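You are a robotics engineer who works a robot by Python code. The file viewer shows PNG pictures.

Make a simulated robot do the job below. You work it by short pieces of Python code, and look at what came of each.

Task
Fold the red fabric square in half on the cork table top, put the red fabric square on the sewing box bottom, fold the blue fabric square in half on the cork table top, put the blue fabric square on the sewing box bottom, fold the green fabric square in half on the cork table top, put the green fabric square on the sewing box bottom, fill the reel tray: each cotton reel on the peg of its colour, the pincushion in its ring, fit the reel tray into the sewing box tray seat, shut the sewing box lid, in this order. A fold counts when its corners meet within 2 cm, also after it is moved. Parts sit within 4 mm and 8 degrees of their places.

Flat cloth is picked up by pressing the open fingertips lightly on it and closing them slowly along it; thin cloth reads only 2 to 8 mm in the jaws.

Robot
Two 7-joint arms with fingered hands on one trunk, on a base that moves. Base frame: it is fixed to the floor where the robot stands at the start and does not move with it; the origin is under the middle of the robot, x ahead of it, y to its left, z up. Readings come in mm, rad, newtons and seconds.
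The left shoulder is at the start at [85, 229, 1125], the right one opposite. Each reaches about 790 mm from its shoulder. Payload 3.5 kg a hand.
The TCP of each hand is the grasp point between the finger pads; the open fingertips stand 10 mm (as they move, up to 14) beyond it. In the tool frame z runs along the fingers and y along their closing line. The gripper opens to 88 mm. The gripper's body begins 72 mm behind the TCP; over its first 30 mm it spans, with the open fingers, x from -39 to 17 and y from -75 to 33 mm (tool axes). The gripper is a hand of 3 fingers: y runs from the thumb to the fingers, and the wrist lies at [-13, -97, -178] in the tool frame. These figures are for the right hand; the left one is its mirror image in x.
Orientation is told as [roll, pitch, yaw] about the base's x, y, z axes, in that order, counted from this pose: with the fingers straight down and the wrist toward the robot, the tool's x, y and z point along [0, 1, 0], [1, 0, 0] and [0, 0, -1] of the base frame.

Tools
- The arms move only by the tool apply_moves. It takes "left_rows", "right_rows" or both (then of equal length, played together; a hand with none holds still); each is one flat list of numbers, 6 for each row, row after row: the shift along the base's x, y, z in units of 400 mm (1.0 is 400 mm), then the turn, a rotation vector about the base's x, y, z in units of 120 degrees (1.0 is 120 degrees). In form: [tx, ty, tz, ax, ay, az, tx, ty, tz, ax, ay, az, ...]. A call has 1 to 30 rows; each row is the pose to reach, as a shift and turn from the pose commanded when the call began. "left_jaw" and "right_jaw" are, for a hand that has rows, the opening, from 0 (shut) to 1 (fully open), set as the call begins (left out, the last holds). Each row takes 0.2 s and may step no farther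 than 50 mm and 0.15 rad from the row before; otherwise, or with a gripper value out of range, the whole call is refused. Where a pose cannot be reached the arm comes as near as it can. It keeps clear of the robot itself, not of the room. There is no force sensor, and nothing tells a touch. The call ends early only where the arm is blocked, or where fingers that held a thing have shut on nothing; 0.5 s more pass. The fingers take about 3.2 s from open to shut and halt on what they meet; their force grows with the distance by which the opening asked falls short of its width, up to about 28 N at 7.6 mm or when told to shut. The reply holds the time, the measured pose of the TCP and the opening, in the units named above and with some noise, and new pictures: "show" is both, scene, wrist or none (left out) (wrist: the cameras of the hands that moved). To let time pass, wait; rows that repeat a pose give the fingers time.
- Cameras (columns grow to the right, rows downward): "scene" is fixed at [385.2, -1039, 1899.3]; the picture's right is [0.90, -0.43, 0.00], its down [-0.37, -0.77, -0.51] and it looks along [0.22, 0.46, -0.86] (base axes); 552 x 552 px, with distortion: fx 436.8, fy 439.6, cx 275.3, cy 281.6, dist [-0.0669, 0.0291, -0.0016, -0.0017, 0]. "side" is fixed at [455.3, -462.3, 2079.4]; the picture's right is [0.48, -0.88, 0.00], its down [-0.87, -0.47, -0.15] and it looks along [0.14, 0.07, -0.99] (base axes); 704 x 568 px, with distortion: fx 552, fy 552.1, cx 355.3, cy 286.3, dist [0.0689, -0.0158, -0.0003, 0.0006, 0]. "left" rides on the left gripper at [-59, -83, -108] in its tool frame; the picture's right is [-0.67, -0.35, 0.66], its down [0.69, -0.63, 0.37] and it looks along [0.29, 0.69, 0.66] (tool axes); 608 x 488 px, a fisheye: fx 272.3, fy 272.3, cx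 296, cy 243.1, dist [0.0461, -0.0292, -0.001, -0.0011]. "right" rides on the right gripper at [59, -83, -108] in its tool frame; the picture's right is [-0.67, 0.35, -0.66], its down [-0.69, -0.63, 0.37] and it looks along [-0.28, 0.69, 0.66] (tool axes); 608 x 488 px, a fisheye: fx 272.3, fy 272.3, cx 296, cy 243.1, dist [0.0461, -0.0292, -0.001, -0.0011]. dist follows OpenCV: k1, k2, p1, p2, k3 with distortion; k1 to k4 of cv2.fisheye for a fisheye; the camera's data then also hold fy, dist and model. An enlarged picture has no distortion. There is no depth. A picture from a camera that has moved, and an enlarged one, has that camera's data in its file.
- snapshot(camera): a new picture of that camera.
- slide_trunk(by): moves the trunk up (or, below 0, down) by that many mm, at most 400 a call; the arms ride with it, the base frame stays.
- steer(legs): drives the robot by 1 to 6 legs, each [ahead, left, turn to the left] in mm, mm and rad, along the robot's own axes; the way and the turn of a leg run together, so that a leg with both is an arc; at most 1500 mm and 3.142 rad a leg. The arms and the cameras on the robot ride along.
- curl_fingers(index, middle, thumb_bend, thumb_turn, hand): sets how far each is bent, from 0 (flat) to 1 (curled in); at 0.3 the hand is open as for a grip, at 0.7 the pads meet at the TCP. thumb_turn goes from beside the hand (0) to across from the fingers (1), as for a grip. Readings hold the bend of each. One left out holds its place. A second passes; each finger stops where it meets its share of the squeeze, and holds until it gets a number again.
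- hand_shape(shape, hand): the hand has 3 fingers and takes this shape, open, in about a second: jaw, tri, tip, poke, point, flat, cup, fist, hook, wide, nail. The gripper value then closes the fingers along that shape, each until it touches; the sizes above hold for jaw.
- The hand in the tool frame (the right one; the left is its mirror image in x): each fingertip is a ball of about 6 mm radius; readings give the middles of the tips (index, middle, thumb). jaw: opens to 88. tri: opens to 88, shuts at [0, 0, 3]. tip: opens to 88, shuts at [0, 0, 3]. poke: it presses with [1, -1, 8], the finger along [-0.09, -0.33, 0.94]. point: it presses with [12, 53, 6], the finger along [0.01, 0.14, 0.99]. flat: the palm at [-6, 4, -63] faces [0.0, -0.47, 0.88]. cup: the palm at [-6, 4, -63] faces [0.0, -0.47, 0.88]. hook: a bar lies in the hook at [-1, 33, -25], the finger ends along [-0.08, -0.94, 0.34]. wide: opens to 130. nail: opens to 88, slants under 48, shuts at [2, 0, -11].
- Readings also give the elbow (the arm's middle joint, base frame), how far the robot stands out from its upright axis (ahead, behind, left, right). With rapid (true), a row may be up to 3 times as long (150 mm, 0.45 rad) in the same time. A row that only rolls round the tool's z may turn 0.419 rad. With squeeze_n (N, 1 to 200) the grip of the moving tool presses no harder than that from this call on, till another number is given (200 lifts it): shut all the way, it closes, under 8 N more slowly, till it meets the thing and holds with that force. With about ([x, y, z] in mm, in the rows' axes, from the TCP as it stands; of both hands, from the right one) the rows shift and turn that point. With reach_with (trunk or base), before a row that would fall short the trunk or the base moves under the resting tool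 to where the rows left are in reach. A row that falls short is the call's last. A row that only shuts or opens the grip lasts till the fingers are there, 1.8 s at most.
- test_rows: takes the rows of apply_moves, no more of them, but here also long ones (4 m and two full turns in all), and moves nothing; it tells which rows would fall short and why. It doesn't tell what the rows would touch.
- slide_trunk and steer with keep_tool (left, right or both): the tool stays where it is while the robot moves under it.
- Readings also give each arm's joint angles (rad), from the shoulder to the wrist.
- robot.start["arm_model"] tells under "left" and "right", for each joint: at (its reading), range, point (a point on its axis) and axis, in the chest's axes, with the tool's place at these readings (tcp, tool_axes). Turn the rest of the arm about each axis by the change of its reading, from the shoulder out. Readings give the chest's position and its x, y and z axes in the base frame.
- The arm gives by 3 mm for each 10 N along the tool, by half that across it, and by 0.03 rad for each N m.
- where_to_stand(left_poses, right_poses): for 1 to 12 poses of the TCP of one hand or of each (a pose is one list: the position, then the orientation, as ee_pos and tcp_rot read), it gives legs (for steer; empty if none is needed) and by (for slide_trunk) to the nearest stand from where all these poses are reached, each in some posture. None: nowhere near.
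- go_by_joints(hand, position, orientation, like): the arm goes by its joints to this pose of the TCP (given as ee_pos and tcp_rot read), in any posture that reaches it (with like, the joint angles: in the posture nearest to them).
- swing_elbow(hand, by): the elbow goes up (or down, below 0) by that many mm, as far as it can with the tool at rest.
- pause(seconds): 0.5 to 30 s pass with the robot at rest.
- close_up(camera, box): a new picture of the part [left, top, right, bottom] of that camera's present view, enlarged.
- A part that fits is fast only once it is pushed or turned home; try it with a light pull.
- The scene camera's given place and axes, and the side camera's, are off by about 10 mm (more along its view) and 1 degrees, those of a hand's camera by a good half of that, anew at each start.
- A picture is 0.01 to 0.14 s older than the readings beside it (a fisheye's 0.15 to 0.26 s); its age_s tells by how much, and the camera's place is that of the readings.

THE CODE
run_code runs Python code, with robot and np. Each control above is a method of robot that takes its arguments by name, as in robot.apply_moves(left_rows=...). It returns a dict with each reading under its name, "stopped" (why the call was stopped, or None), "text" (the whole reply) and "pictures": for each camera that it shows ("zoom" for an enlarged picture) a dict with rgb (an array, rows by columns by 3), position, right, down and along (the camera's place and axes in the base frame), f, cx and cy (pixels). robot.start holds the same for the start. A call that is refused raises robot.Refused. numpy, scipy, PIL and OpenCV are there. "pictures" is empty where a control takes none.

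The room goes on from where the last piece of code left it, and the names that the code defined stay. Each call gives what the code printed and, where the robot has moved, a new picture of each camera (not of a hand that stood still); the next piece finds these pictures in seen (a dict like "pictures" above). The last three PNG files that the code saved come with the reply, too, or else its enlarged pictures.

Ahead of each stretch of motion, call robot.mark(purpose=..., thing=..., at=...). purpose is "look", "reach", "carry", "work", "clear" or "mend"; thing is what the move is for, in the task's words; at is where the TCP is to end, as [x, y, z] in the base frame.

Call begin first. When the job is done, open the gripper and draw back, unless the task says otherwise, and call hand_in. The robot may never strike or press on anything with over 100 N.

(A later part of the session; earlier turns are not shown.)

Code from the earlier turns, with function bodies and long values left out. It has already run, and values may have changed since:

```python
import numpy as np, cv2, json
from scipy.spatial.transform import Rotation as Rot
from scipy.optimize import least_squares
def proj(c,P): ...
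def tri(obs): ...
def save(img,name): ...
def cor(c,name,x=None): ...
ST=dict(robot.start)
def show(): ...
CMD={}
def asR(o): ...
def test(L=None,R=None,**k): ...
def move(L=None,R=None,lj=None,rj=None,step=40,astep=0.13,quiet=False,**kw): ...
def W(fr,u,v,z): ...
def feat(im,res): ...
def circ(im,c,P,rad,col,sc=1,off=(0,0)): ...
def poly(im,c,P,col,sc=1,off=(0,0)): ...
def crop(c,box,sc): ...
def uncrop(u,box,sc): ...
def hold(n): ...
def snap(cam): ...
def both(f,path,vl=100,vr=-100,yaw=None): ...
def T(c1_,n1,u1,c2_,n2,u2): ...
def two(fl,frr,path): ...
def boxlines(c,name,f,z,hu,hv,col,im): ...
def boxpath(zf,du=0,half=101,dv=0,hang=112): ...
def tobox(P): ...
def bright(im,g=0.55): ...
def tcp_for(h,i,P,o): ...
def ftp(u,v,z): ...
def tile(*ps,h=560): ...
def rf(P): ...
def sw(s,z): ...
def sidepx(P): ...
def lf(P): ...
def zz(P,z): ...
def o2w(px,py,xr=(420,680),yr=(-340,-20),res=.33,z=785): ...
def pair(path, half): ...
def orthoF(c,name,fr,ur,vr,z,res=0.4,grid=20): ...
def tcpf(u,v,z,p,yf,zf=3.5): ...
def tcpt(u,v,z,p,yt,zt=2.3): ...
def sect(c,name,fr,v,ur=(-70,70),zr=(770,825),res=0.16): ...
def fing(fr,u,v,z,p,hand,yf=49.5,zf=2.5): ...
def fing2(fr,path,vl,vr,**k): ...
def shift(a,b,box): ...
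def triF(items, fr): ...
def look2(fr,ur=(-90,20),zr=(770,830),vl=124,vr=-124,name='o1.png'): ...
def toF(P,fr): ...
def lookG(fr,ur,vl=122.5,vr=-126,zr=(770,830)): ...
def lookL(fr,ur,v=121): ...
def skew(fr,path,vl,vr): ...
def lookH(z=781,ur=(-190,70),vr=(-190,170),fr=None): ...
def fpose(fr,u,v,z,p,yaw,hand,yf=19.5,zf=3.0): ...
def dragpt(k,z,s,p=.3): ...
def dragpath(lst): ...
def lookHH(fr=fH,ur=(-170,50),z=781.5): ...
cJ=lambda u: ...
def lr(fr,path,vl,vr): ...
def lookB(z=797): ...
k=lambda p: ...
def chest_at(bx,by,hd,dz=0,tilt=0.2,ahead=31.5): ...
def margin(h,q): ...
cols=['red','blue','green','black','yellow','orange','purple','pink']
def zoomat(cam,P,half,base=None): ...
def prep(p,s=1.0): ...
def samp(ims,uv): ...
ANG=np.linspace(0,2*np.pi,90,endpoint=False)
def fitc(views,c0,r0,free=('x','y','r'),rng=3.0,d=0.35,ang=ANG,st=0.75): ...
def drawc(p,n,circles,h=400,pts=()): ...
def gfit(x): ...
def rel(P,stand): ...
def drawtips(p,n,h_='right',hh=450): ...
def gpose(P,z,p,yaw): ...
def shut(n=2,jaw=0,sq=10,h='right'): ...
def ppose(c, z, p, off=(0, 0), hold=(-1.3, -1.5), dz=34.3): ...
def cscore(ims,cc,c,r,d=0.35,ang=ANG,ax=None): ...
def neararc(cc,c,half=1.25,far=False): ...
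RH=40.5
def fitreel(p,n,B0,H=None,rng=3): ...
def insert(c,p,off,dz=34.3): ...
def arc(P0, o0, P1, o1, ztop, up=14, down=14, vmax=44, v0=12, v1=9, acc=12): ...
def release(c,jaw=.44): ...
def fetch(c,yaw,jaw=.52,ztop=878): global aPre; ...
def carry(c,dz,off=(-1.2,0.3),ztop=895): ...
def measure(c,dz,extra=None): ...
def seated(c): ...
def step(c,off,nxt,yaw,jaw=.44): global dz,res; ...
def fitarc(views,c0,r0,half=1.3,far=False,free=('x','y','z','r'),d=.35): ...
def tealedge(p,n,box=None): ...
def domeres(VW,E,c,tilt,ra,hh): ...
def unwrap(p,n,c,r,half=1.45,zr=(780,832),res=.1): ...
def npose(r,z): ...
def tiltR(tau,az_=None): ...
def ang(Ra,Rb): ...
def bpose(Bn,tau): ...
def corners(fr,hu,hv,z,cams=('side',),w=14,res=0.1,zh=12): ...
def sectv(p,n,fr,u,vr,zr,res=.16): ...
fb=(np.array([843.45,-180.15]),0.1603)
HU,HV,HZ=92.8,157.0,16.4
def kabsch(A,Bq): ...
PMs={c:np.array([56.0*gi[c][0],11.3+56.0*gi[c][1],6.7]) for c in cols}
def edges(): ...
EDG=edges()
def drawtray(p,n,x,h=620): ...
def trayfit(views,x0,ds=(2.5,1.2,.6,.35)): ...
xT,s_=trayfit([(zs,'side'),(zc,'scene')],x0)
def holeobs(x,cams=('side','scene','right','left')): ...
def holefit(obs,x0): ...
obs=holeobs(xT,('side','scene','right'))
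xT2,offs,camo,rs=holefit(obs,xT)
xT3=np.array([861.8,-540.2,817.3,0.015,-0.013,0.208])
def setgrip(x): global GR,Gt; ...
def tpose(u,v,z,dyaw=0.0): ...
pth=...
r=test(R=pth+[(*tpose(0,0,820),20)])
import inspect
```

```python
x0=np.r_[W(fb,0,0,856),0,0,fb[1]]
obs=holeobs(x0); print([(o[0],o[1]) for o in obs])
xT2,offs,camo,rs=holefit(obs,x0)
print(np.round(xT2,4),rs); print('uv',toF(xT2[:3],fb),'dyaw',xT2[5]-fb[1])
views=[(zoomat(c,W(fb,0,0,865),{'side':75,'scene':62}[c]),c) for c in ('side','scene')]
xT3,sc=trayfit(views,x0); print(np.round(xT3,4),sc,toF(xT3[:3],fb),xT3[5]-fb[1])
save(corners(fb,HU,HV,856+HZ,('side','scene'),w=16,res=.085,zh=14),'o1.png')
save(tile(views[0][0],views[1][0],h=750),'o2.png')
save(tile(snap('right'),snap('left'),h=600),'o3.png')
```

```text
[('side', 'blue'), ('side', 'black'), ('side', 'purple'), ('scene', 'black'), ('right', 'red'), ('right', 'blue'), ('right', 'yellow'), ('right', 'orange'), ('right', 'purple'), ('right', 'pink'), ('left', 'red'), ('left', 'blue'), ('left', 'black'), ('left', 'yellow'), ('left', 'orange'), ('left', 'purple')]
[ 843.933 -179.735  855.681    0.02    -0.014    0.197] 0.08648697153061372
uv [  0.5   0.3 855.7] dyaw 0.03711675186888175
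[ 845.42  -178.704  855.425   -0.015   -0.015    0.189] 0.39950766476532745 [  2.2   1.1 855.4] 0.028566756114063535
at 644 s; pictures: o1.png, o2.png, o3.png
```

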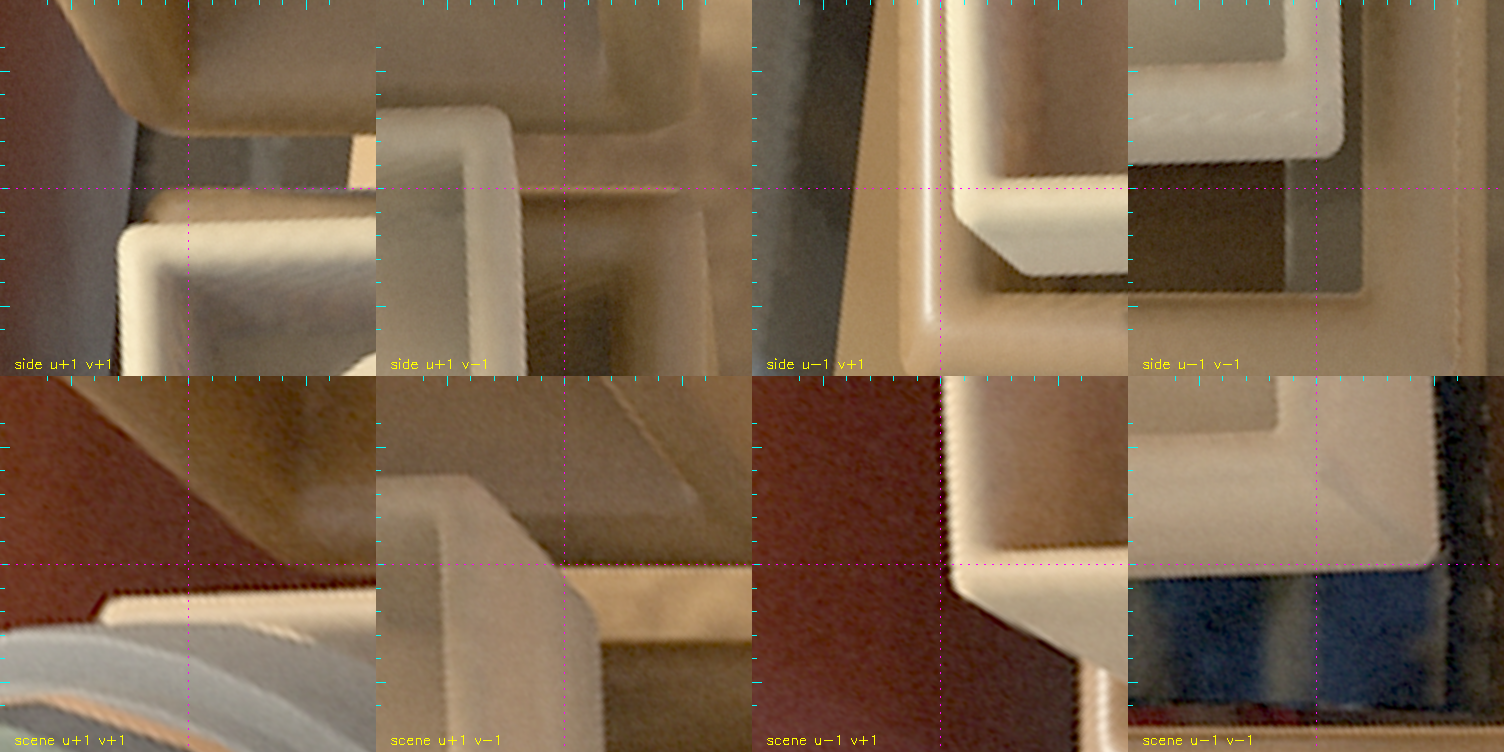

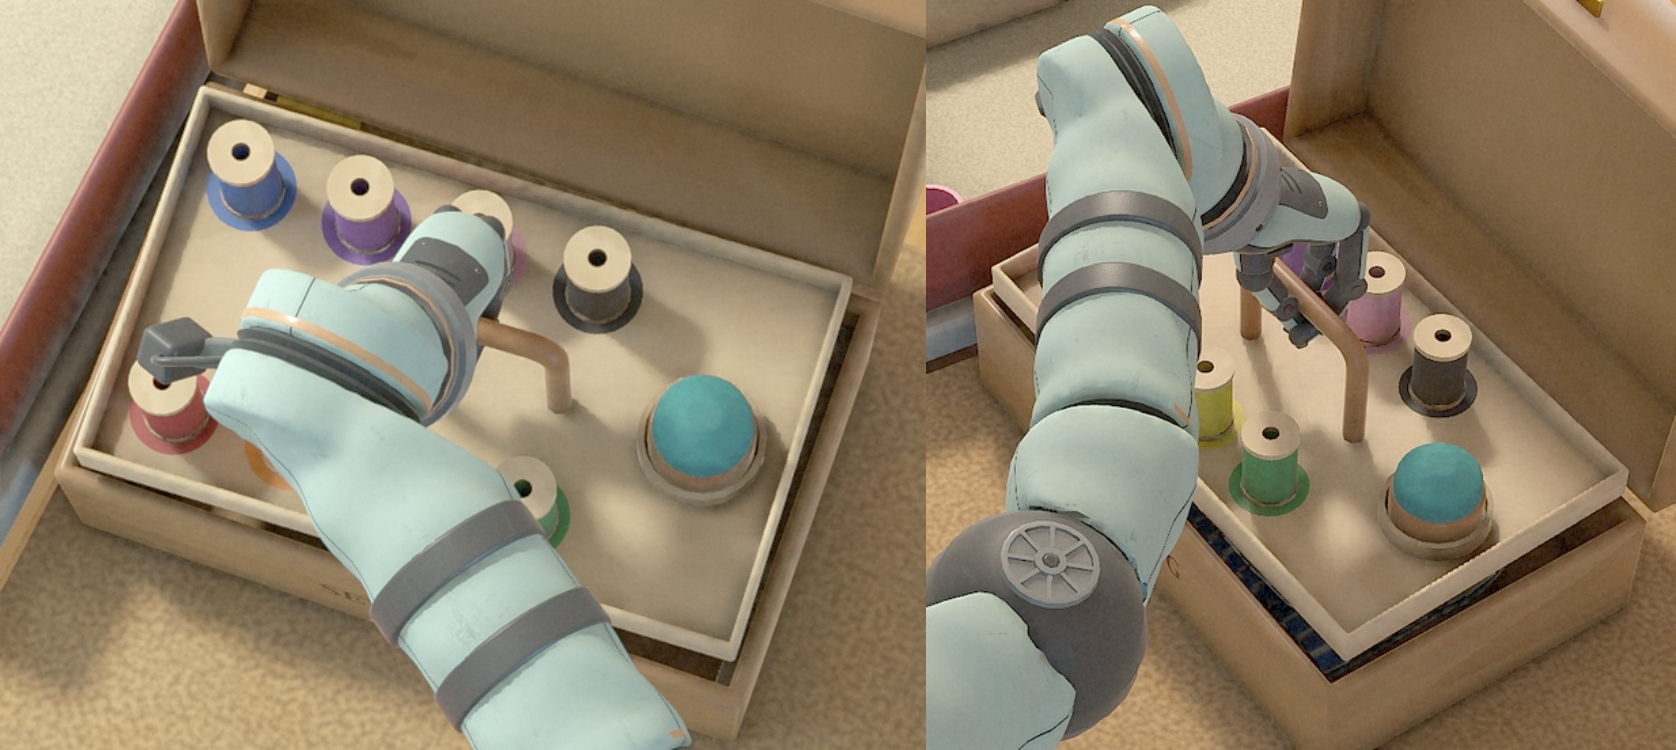

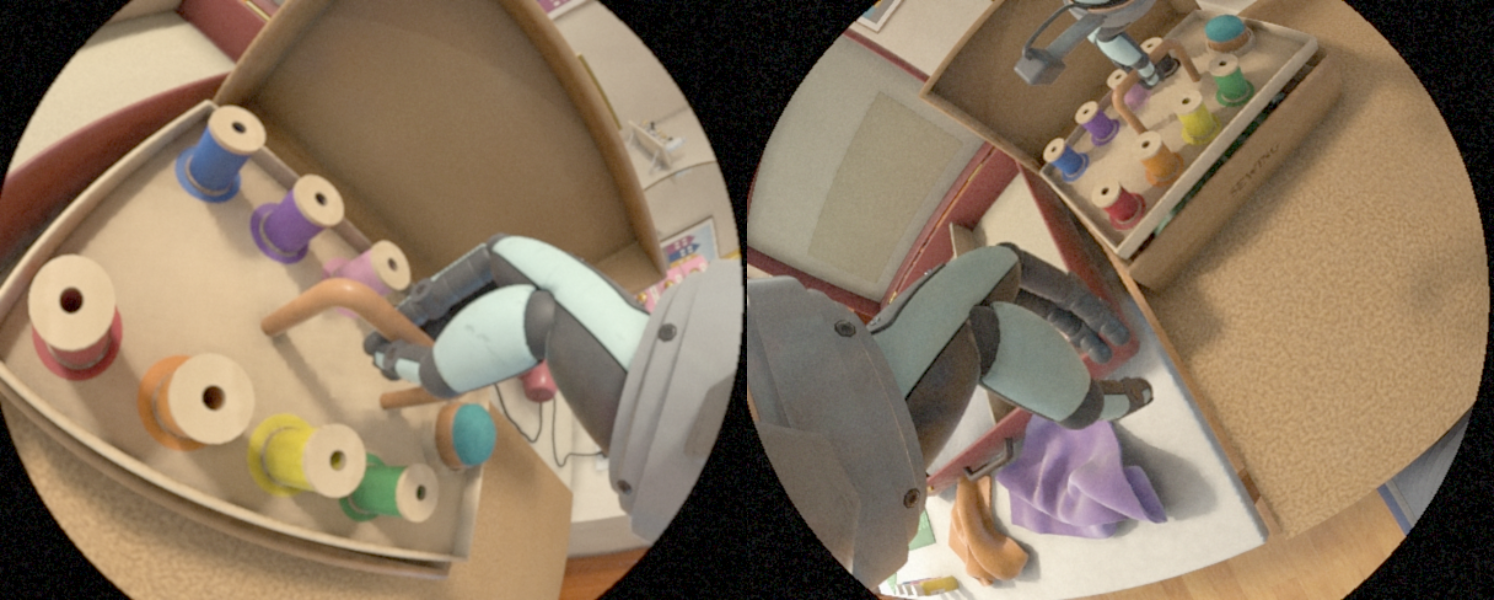

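```python
cs={c:cor(snap(c),c)['position'] for c in ('side','scene')}
meas={(1,1):((-3.1,5.9),(-2.7,7.1)),(1,-1):((7.0,4.3),(7.5,8.0)),(-1,1):((-2.5,-1.1),(-2.0,-.9)),(-1,-1):((6.5,-1.),(8.4,.1))}
for (su,sv),(a,b) in meas.items():
    A_=np.zeros((3,3)); b_=np.zeros(3)
    for c,m in zip(('side','scene'),(a,b)):
        P=W(fb,su*HU+m[0],sv*HV+m[1],856+HZ); d=P-cs[c]; d/=np.linalg.norm(d); M=np.eye(3)-np.outer(d,d); A_+=M; b_+=M@P
    P=np.linalg.solve(A_,b_); print(su,sv,toF(P,fb)-[su*HU,sv*HV,0])
for x in (xT2,xT3):
    R_=Rot.from_euler('xyz',x[3:6])
    print([np.round(toF(R_.apply([su*HU,sv*HV,HZ])+x[:3],fb)-[su*HU,sv*HV,0],1).tolist() for su,sv in meas])
```

```text
1 1 [ -4.    5.3 874.4]
1 -1 [  3.8   4.1 878.7]
-1 1 [ -2.4  -1.3 872.9]
-1 -1 [  6.4  -1.4 875.1]
[[-5.6, 3.3, 876.6], [6.1, 3.6, 870.2], [-5.5, -3.6, 873.9], [6.3, -3.3, 867.5]]
[[-2.6, 3.9, 870.9], [6.3, 4.1, 875.5], [-2.5, -1.4, 868.1], [6.4, -1.2, 872.8]]
at 644 s; pictures: none, as the robot has not moved
```

```python
print([(e[0],len(e[1])) for e in EDG])
def stripimg(x,cam,side,base,w=9,res=.06,n=5,seg=14):
    # small patches along one side of the tray's rim, in the tray's own frame (z = rim top)
    R_=Rot.from_euler('xyz',x[3:6]); out=[]
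    ax,sg=side
    L_=(HV if ax=='u' else HU)-14
    for t in np.linspace(-L_,L_,n):
        c=np.array([sg*HU,t,HZ]) if ax=='u' else np.array([t,sg*HV,HZ])
        p=zoomat(cam,R_.apply(c)+x[:3],14,base); cc=cor(p,cam)
        s=np.arange(-w,w,res); a=np.linspace(-seg/2,seg/2,30)
        S,A=np.meshgrid(s,a)
        P=np.stack([c[0]+sg*S,c[1]+A,0*S+HZ],-1) if ax=='u' else np.stack([c[0]+A,c[1]+sg*S,0*S+HZ],-1)
        uv=proj(cc,R_.apply(P.reshape(-1,3))+x[:3]).reshape(30,-1,2).astype(np.float32)
        out.append(cv2.remap(p['rgb'],uv[...,0],uv[...,1],cv2.INTER_LINEAR))
    im=np.vstack(out)
    im=np.ascontiguousarray(bright(im).astype(np.uint8))
    for k in range(-8,9):
        q=int(round((w+k)/res)); cv2.line(im,(q,0),(q,10 if k%5==0 else 5),(0,255,255),1)
    m=int(round(w/res))
    for t in range(0,im.shape[0],8): im[t:t+2,m]=(255,0,255)
    cv2.putText(im,'%s %s%+d'%(cam,ax,sg),(3,im.shape[0]-5),0,.4,(255,255,0),1)
    return im
def strips(x,cams=('side','scene')):
    rows=[]
    for cam in cams:
        base=snap(cam); rows.append(np.hstack([np.pad(stripimg(x,cam,s,base),((3,3),(3,3),(0,0))) for s in (('u',1),('u',-1),('v',1),('v',-1))]))
    im=np.vstack(rows); return cv2.resize(im,None,fx=1.25,fy=2,interpolation=cv2.INTER_LINEAR)
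xa=np.r_[W(fb,1.2,1.6,858.6),-.009,-.013,fb[1]+.030]
save(strips(xa),'o1.png')
```

```text
[('u+1', 40), ('u-1', 40), ('v+1', 40), ('v-1', 40), ('dred', 45), ('dblue', 45), ('dgreen', 45), ('dblack', 45), ('dyellow', 45), ('dorange', 45), ('dpurple', 45), ('dpink', 45)]
at 644 s; pictures: o1.png
```

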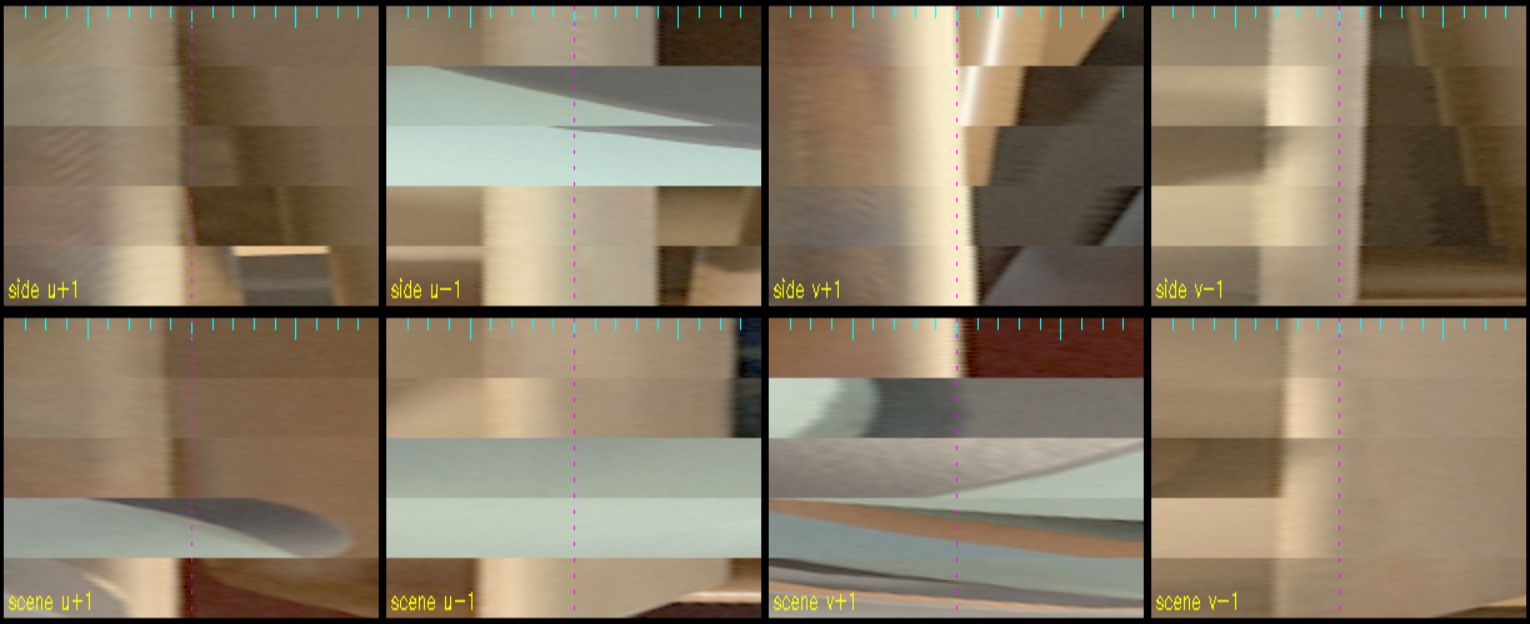

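```python
xa=np.r_[W(fb,1.1,1.6,858.6),-.009,-.013,fb[1]+.0298]
setgrip(xa)
P1,O1=tpose(0,0,855.5); P2,O2=tpose(0,0,852.5)
print(P2,CMD['right'][0])
robot.mark(purpose='carry',thing='reel tray into the sewing box tray seat',at=[float(v) for v in tpose(0,0,822)[0]])
Pm=(CMD['right'][0]+P1)/2; Om=(Rot.from_rotvec((Rot.from_matrix(O1)*Rot.from_matrix(CMD['right'][1]).inv()).as_rotvec()*.5)*Rot.from_matrix(CMD['right'][1])).as_matrix()
move(R=[(Pm,Om,40),(P1,O1,40),(P2,O2,40)])
xb=np.r_[W(fb,0,0,852.5),0,0,fb[1]]
save(strips(xb),'o1.png')
save(corners(fb,HU,HV,852.5+HZ,('side','scene'),w=16,res=.085,zh=14),'o2.png')
```

```text
[ 839.692 -178.199  901.656] [ 839.755 -176.243  907.683]
right err [ 0.308 -0.101 -0.056] ang 0.006
MSG ["right joints allow a turn about the tool's z of: [0.349, -1.222]"]
left [595.6, -51.6, 974.7] [0.0, 0.201, 0.127] open 19.9 q [ 1.87  1.53 -1.5   2.32  1.83 -1.48  1.68] el [358.0, 178.0, 1211.0] tips [[-4.7, 15.5, 3.5], [9.1, 15.6, 2.7], [0.4, -17.2, 1.5]]
right [840.0, -178.3, 901.6] [-0.016, 0.026, -0.017] open 0.0 q [ 1.69  0.14 -1.1   0.79  1.25 -1.62  1.64] el [587.0, -430.0, 1080.0] tips [[4.5, 2.7, 3.4], [-9.5, -1.0, 1.2], [-1.0, 0.1, -0.5]]
t 644.6 base [189.2, -330.4, 0.134] chest [223.6, -325.8, 1103.3] [ 0.972  0.128 -0.198] [-183.0, 272.0]
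at 645 s; pictures: scene, right, side, o1.png, o2.png
```

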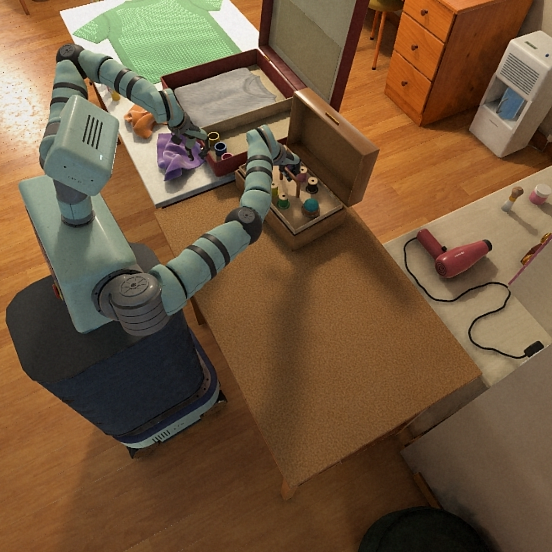

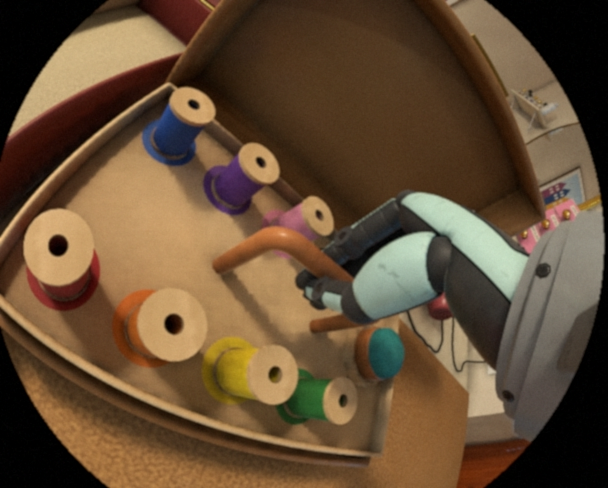

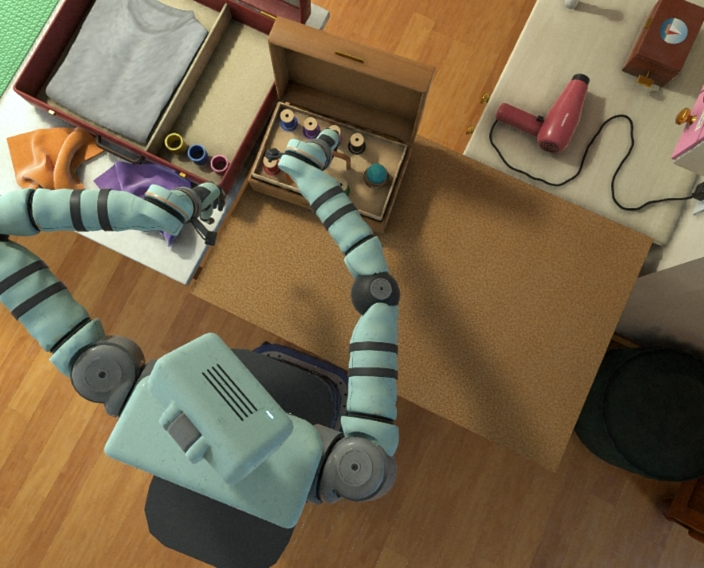

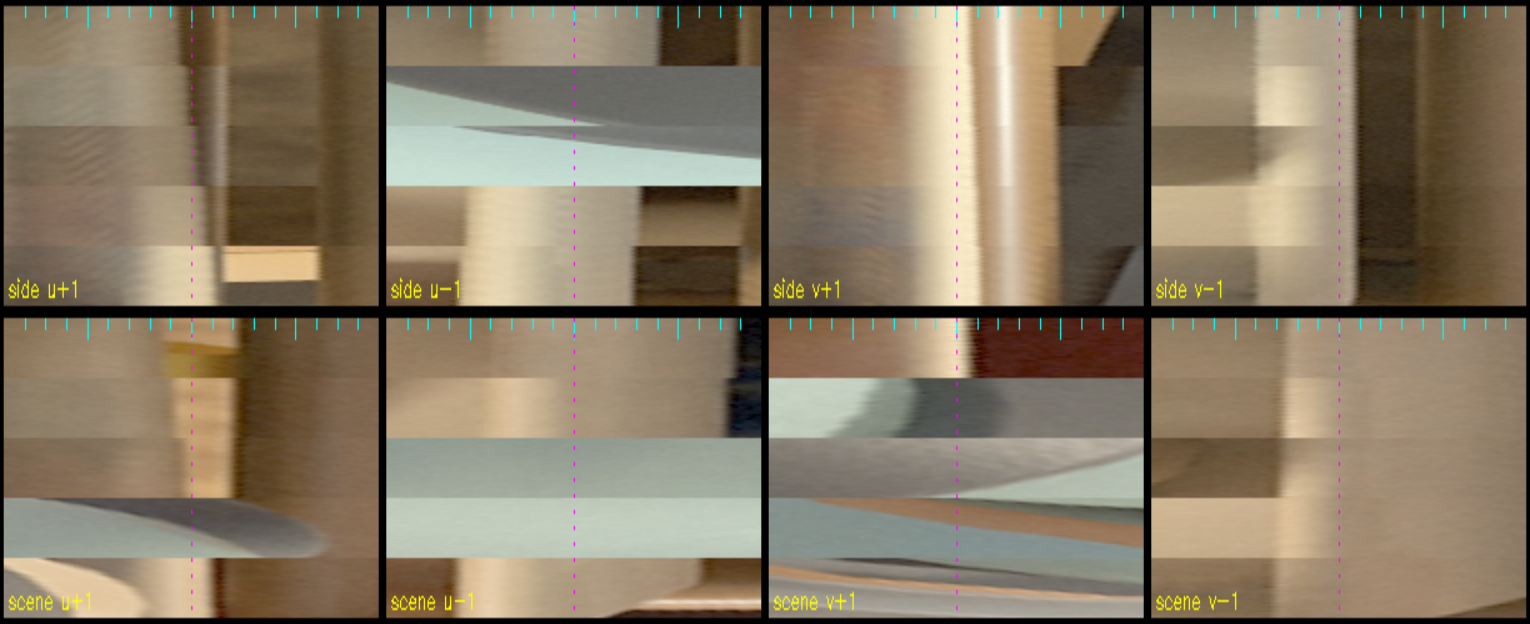

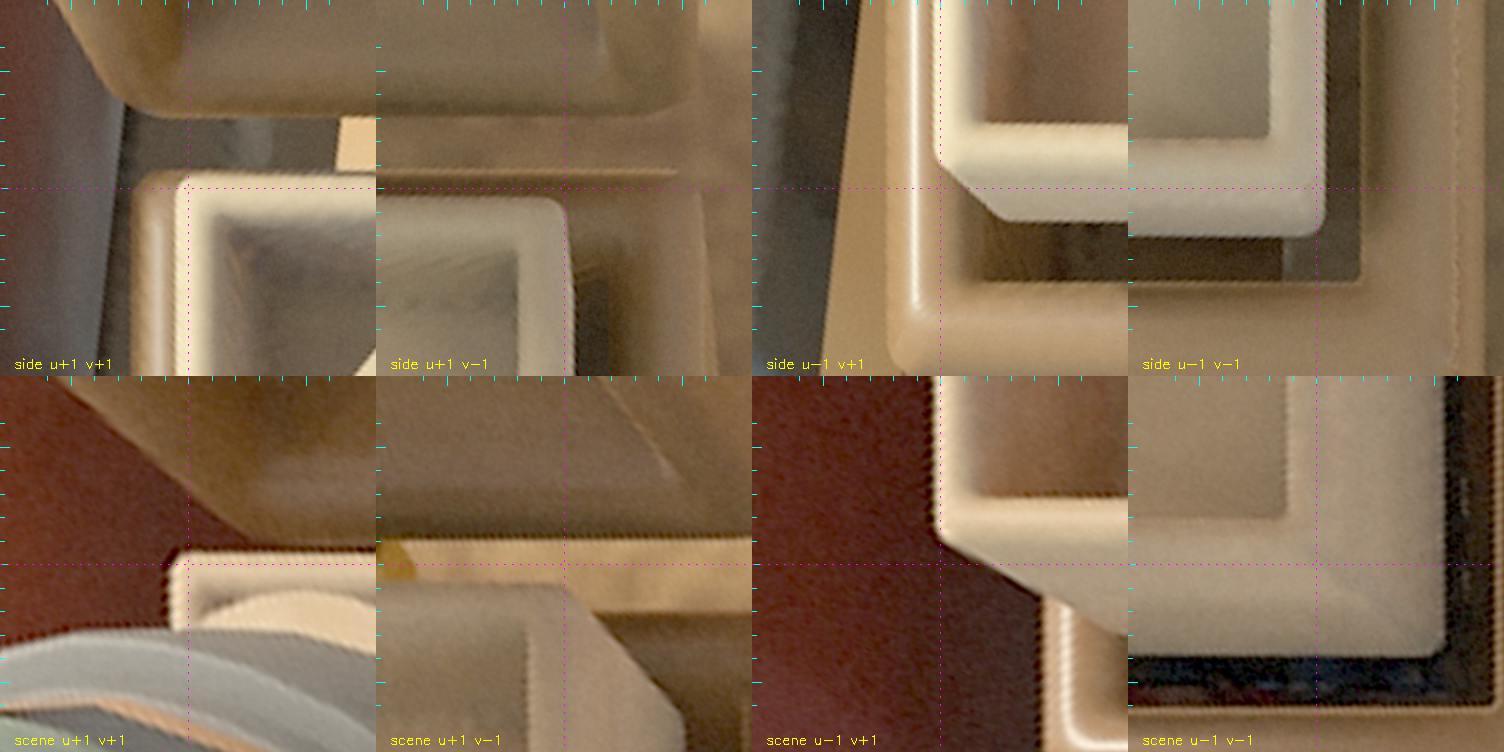

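```python
xb=np.r_[W(fb,.6,.5,852.5),0,0,fb[1]-.0045]
setgrip(xb)
wp=[tpose(0,0,z)+(40,) for z in (851.5,850,848,846,843.5,841,838.5)]
move(R=wp,quiet=True)
xb=np.r_[W(fb,0,0,838.5),0,0,fb[1]]
save(strips(xb),'o1.png')
save(corners(fb,HU,HV,838.5+HZ,('side','scene'),w=16,res=.085,zh=14),'o2.png')
```

```text
right err [ 0.427  0.108 -0.356] ang 0.008
MSG ["right joints allow a turn about the tool's z of: [0.349, -1.222]"]
at 646 s; pictures: scene, right, side, o1.png, o2.png
```

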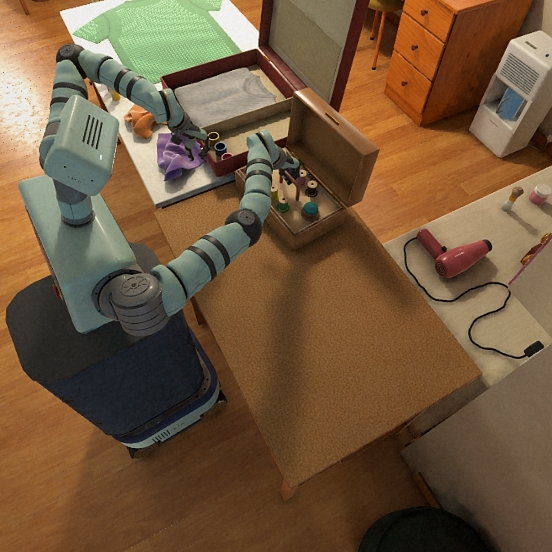

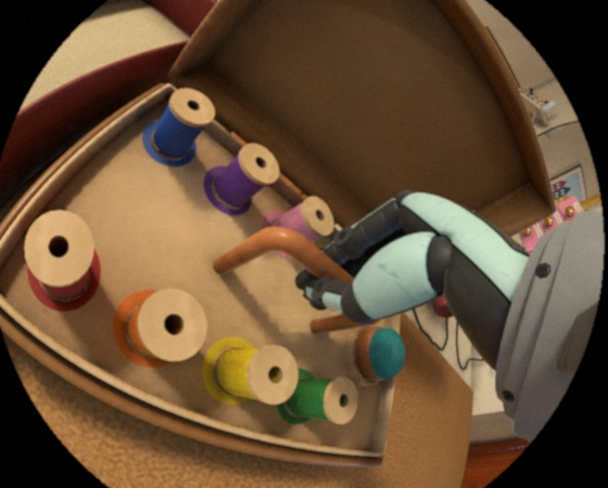

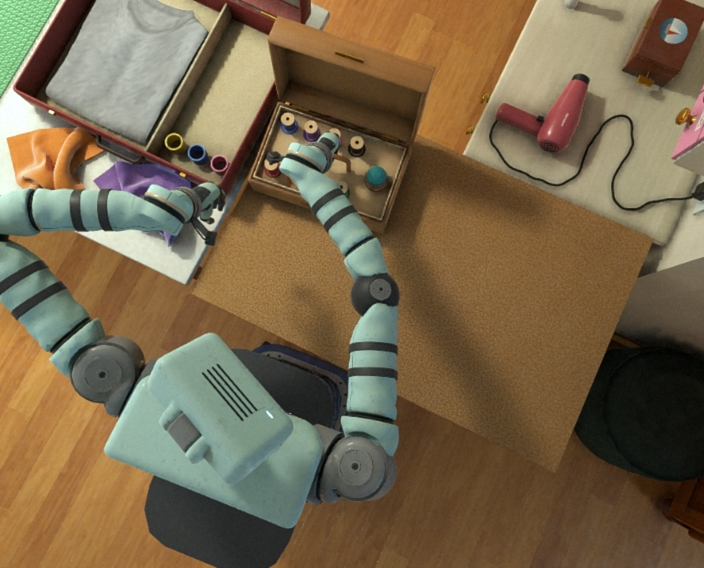

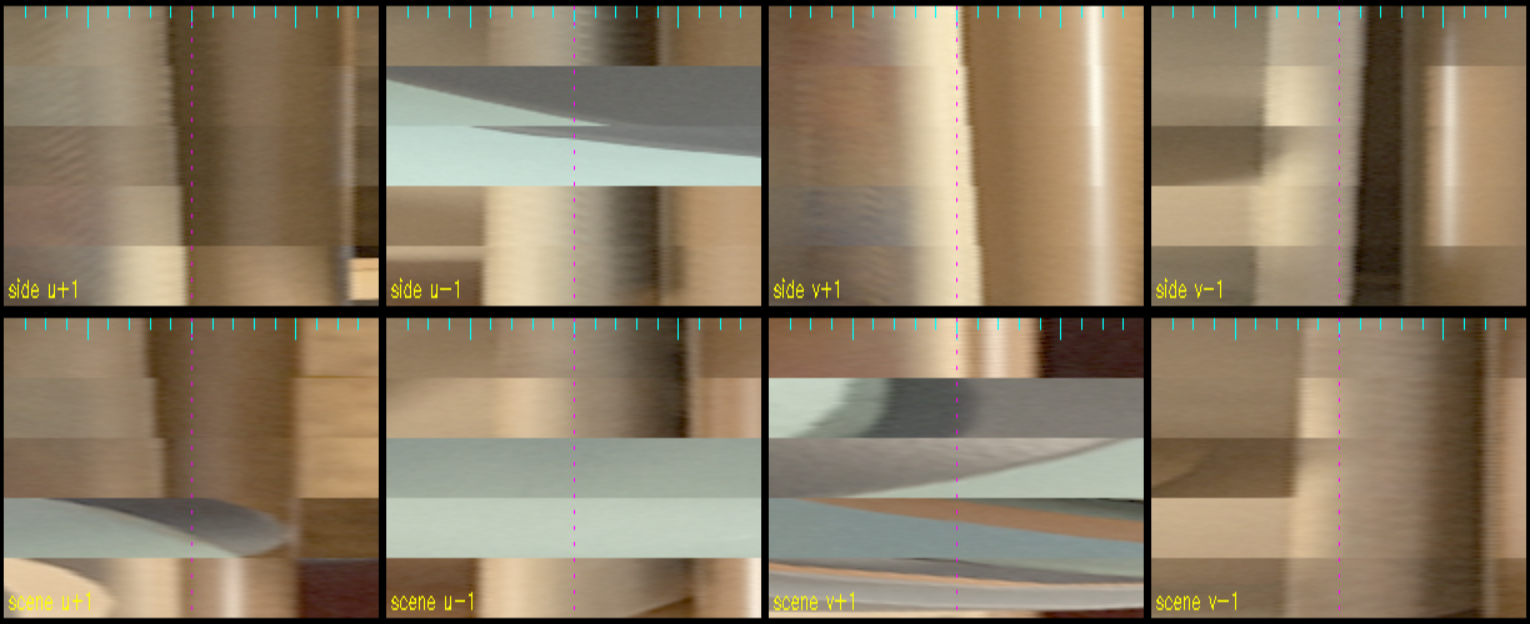

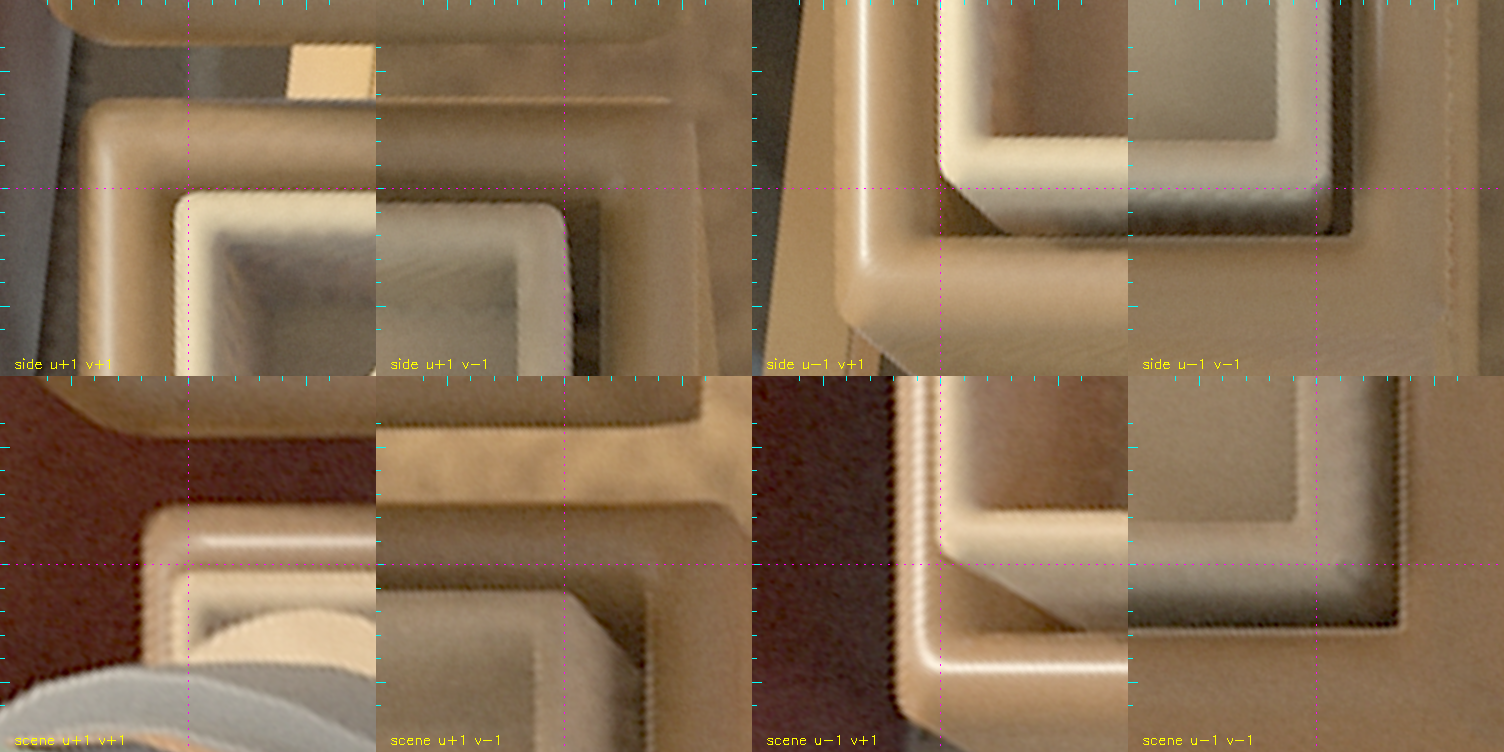

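```python
wp=[tpose(0,0,z)+(40,) for z in (835,831,827.5,825,823,821.5,820.3)]
move(R=wp,quiet=False)
xb=np.r_[W(fb,0,0,821),0,0,fb[1]]
save(strips(xb),'o1.png')
save(corners(fb,HU,HV,821+HZ,('side','scene'),w=16,res=.085,zh=14),'o2.png')
obs=holeobs(xb); r_=holefit(obs,xb); print(np.round(r_[0],4),toF(r_[0][:3],fb),len(obs))
```

```text
right err [-0.173  0.108  1.244] ang 0.008
MSG ["right joints allow a turn about the tool's z of: [0.175, -1.222]"]
left [595.2, -51.7, 974.8] [0.0, 0.201, 0.127] open 19.9 q [ 1.87  1.53 -1.5   2.32  1.83 -1.47  1.68] el [358.0, 178.0, 1211.0] tips [[-4.7, 15.5, 3.5], [9.1, 15.6, 2.7], [0.4, -17.2, 1.5]]
right [839.0, -178.7, 870.7] [-0.016, 0.024, -0.017] open 0.0 q [ 1.64  0.11 -1.12  0.76  1.2  -1.55  1.63] el [583.0, -428.0, 1064.0] tips [[6.5, 1.6, 2.7], [-8.9, -2.4, 1.1], [-0.8, 3.0, 0.0]]
t 648.2 base [189.2, -330.4, 0.134] chest [222.7, -326.0, 1103.4] [ 0.972  0.128 -0.198] [-183.0, 272.0]
[ 843.277 -182.042  821.066   -0.       0.005    0.176] [ -0.5  -1.8 821.1] 16
at 648 s; pictures: scene, right, side, o1.png, o2.png
```

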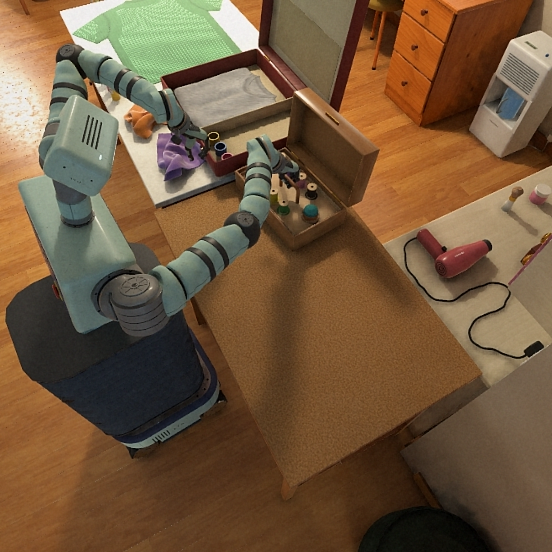

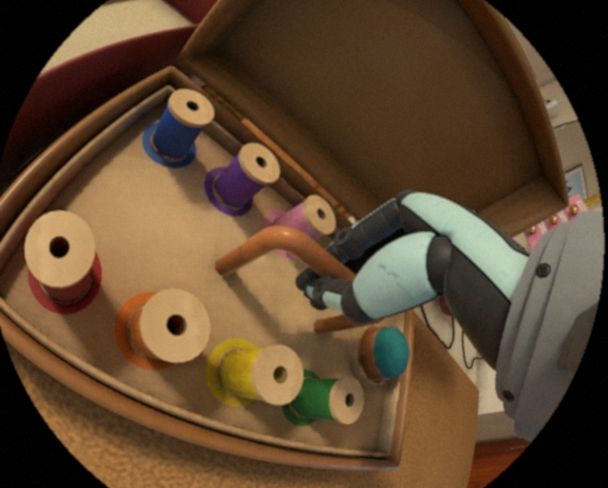

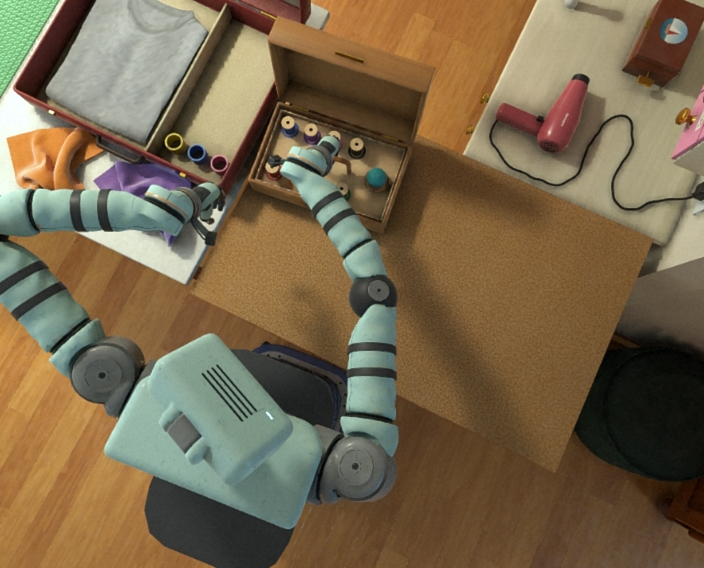

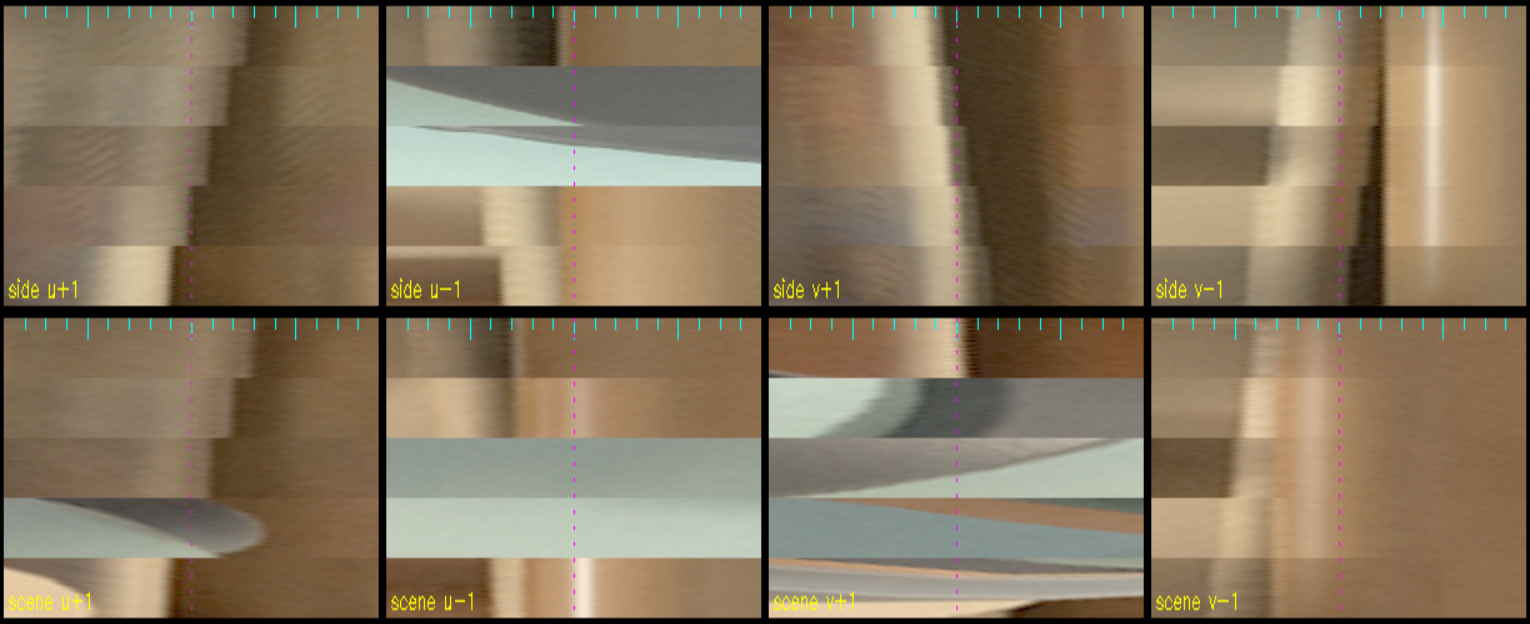

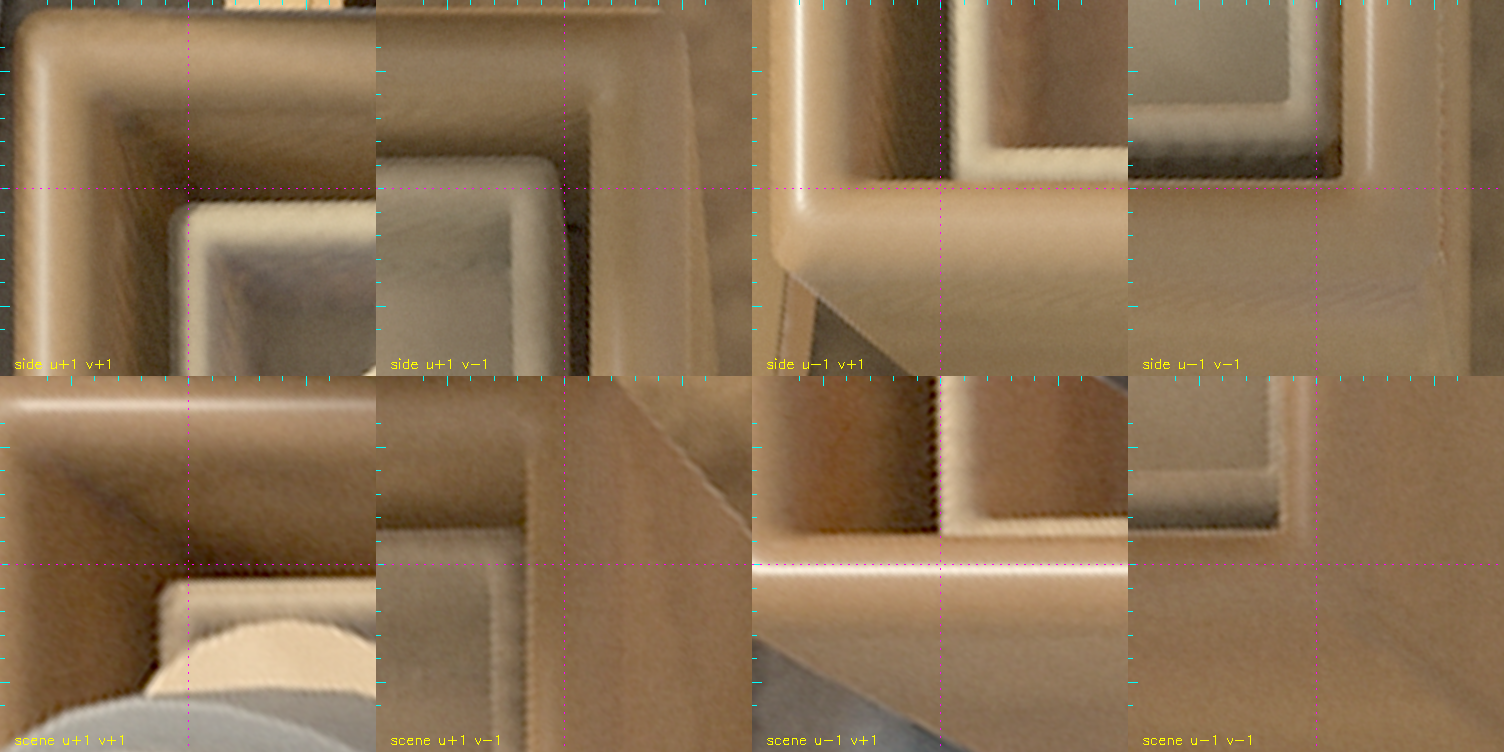

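```python
print({c:np.round(PMs[c],1).tolist() for c in cols}); print(Gt, toF(ST['right_ee_pos'],fb))
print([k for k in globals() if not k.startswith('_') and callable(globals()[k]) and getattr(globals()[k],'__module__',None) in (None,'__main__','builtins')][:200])
pl=[zoomat('side',W(fb,120,0,980),105),zoomat('scene',W(fb,130,0,960),72)]
save(tile(*pl,h=800),'o1.png')
save(tile(snap('left'),snap('right'),h=700),'o2.png')
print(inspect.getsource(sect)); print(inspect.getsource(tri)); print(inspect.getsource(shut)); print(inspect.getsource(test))
```

```text
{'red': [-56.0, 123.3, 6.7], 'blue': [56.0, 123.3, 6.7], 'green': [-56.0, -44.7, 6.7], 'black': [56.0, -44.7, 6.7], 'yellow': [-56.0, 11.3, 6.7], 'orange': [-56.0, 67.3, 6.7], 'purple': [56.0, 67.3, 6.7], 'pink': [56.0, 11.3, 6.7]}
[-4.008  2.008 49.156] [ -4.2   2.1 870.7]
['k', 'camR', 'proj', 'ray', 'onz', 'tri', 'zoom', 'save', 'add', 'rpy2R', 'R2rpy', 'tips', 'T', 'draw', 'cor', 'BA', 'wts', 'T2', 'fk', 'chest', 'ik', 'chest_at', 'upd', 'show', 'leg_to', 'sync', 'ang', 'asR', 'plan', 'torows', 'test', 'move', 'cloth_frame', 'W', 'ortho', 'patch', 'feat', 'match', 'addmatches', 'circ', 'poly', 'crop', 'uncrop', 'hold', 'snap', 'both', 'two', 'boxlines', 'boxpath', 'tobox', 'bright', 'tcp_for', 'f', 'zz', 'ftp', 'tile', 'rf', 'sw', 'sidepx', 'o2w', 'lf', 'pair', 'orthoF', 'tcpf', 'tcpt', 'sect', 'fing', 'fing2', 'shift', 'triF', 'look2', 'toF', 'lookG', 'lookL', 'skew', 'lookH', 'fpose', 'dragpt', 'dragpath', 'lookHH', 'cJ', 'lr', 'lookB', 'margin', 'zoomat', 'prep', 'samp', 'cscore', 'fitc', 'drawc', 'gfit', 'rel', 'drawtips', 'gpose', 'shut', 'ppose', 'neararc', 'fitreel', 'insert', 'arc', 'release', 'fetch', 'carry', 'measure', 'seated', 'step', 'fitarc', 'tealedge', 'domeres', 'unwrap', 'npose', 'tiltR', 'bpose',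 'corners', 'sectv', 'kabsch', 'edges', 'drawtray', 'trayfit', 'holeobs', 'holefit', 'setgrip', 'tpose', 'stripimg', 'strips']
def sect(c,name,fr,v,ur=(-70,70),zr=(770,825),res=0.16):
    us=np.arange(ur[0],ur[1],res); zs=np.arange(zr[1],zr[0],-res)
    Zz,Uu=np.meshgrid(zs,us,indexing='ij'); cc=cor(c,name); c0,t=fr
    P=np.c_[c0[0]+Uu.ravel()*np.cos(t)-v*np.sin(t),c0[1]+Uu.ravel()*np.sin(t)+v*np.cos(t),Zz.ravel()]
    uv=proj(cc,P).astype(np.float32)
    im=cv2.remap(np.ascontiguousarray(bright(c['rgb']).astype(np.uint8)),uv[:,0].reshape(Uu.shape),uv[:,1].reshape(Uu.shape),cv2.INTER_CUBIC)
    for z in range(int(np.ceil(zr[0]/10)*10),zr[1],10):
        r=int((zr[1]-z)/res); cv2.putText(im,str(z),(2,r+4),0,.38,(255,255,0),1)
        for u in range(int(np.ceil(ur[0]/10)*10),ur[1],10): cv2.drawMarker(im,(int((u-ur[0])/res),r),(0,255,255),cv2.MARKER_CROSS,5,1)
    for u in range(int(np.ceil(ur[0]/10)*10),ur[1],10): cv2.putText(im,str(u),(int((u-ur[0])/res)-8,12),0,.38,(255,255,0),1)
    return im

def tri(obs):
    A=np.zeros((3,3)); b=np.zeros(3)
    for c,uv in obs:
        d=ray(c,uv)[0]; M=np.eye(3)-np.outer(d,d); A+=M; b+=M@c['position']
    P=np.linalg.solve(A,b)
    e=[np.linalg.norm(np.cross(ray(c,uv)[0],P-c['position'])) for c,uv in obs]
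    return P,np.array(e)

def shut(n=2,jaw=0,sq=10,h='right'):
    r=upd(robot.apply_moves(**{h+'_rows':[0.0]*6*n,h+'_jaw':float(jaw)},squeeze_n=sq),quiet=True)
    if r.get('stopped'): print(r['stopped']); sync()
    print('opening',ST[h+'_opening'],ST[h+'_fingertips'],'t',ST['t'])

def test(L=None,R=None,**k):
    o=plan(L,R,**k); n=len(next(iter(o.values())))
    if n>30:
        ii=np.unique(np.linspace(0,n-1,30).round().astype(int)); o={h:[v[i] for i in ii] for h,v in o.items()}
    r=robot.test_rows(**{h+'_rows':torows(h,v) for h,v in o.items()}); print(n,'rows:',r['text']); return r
at 648 s; pictures: o1.png, o2.png
```

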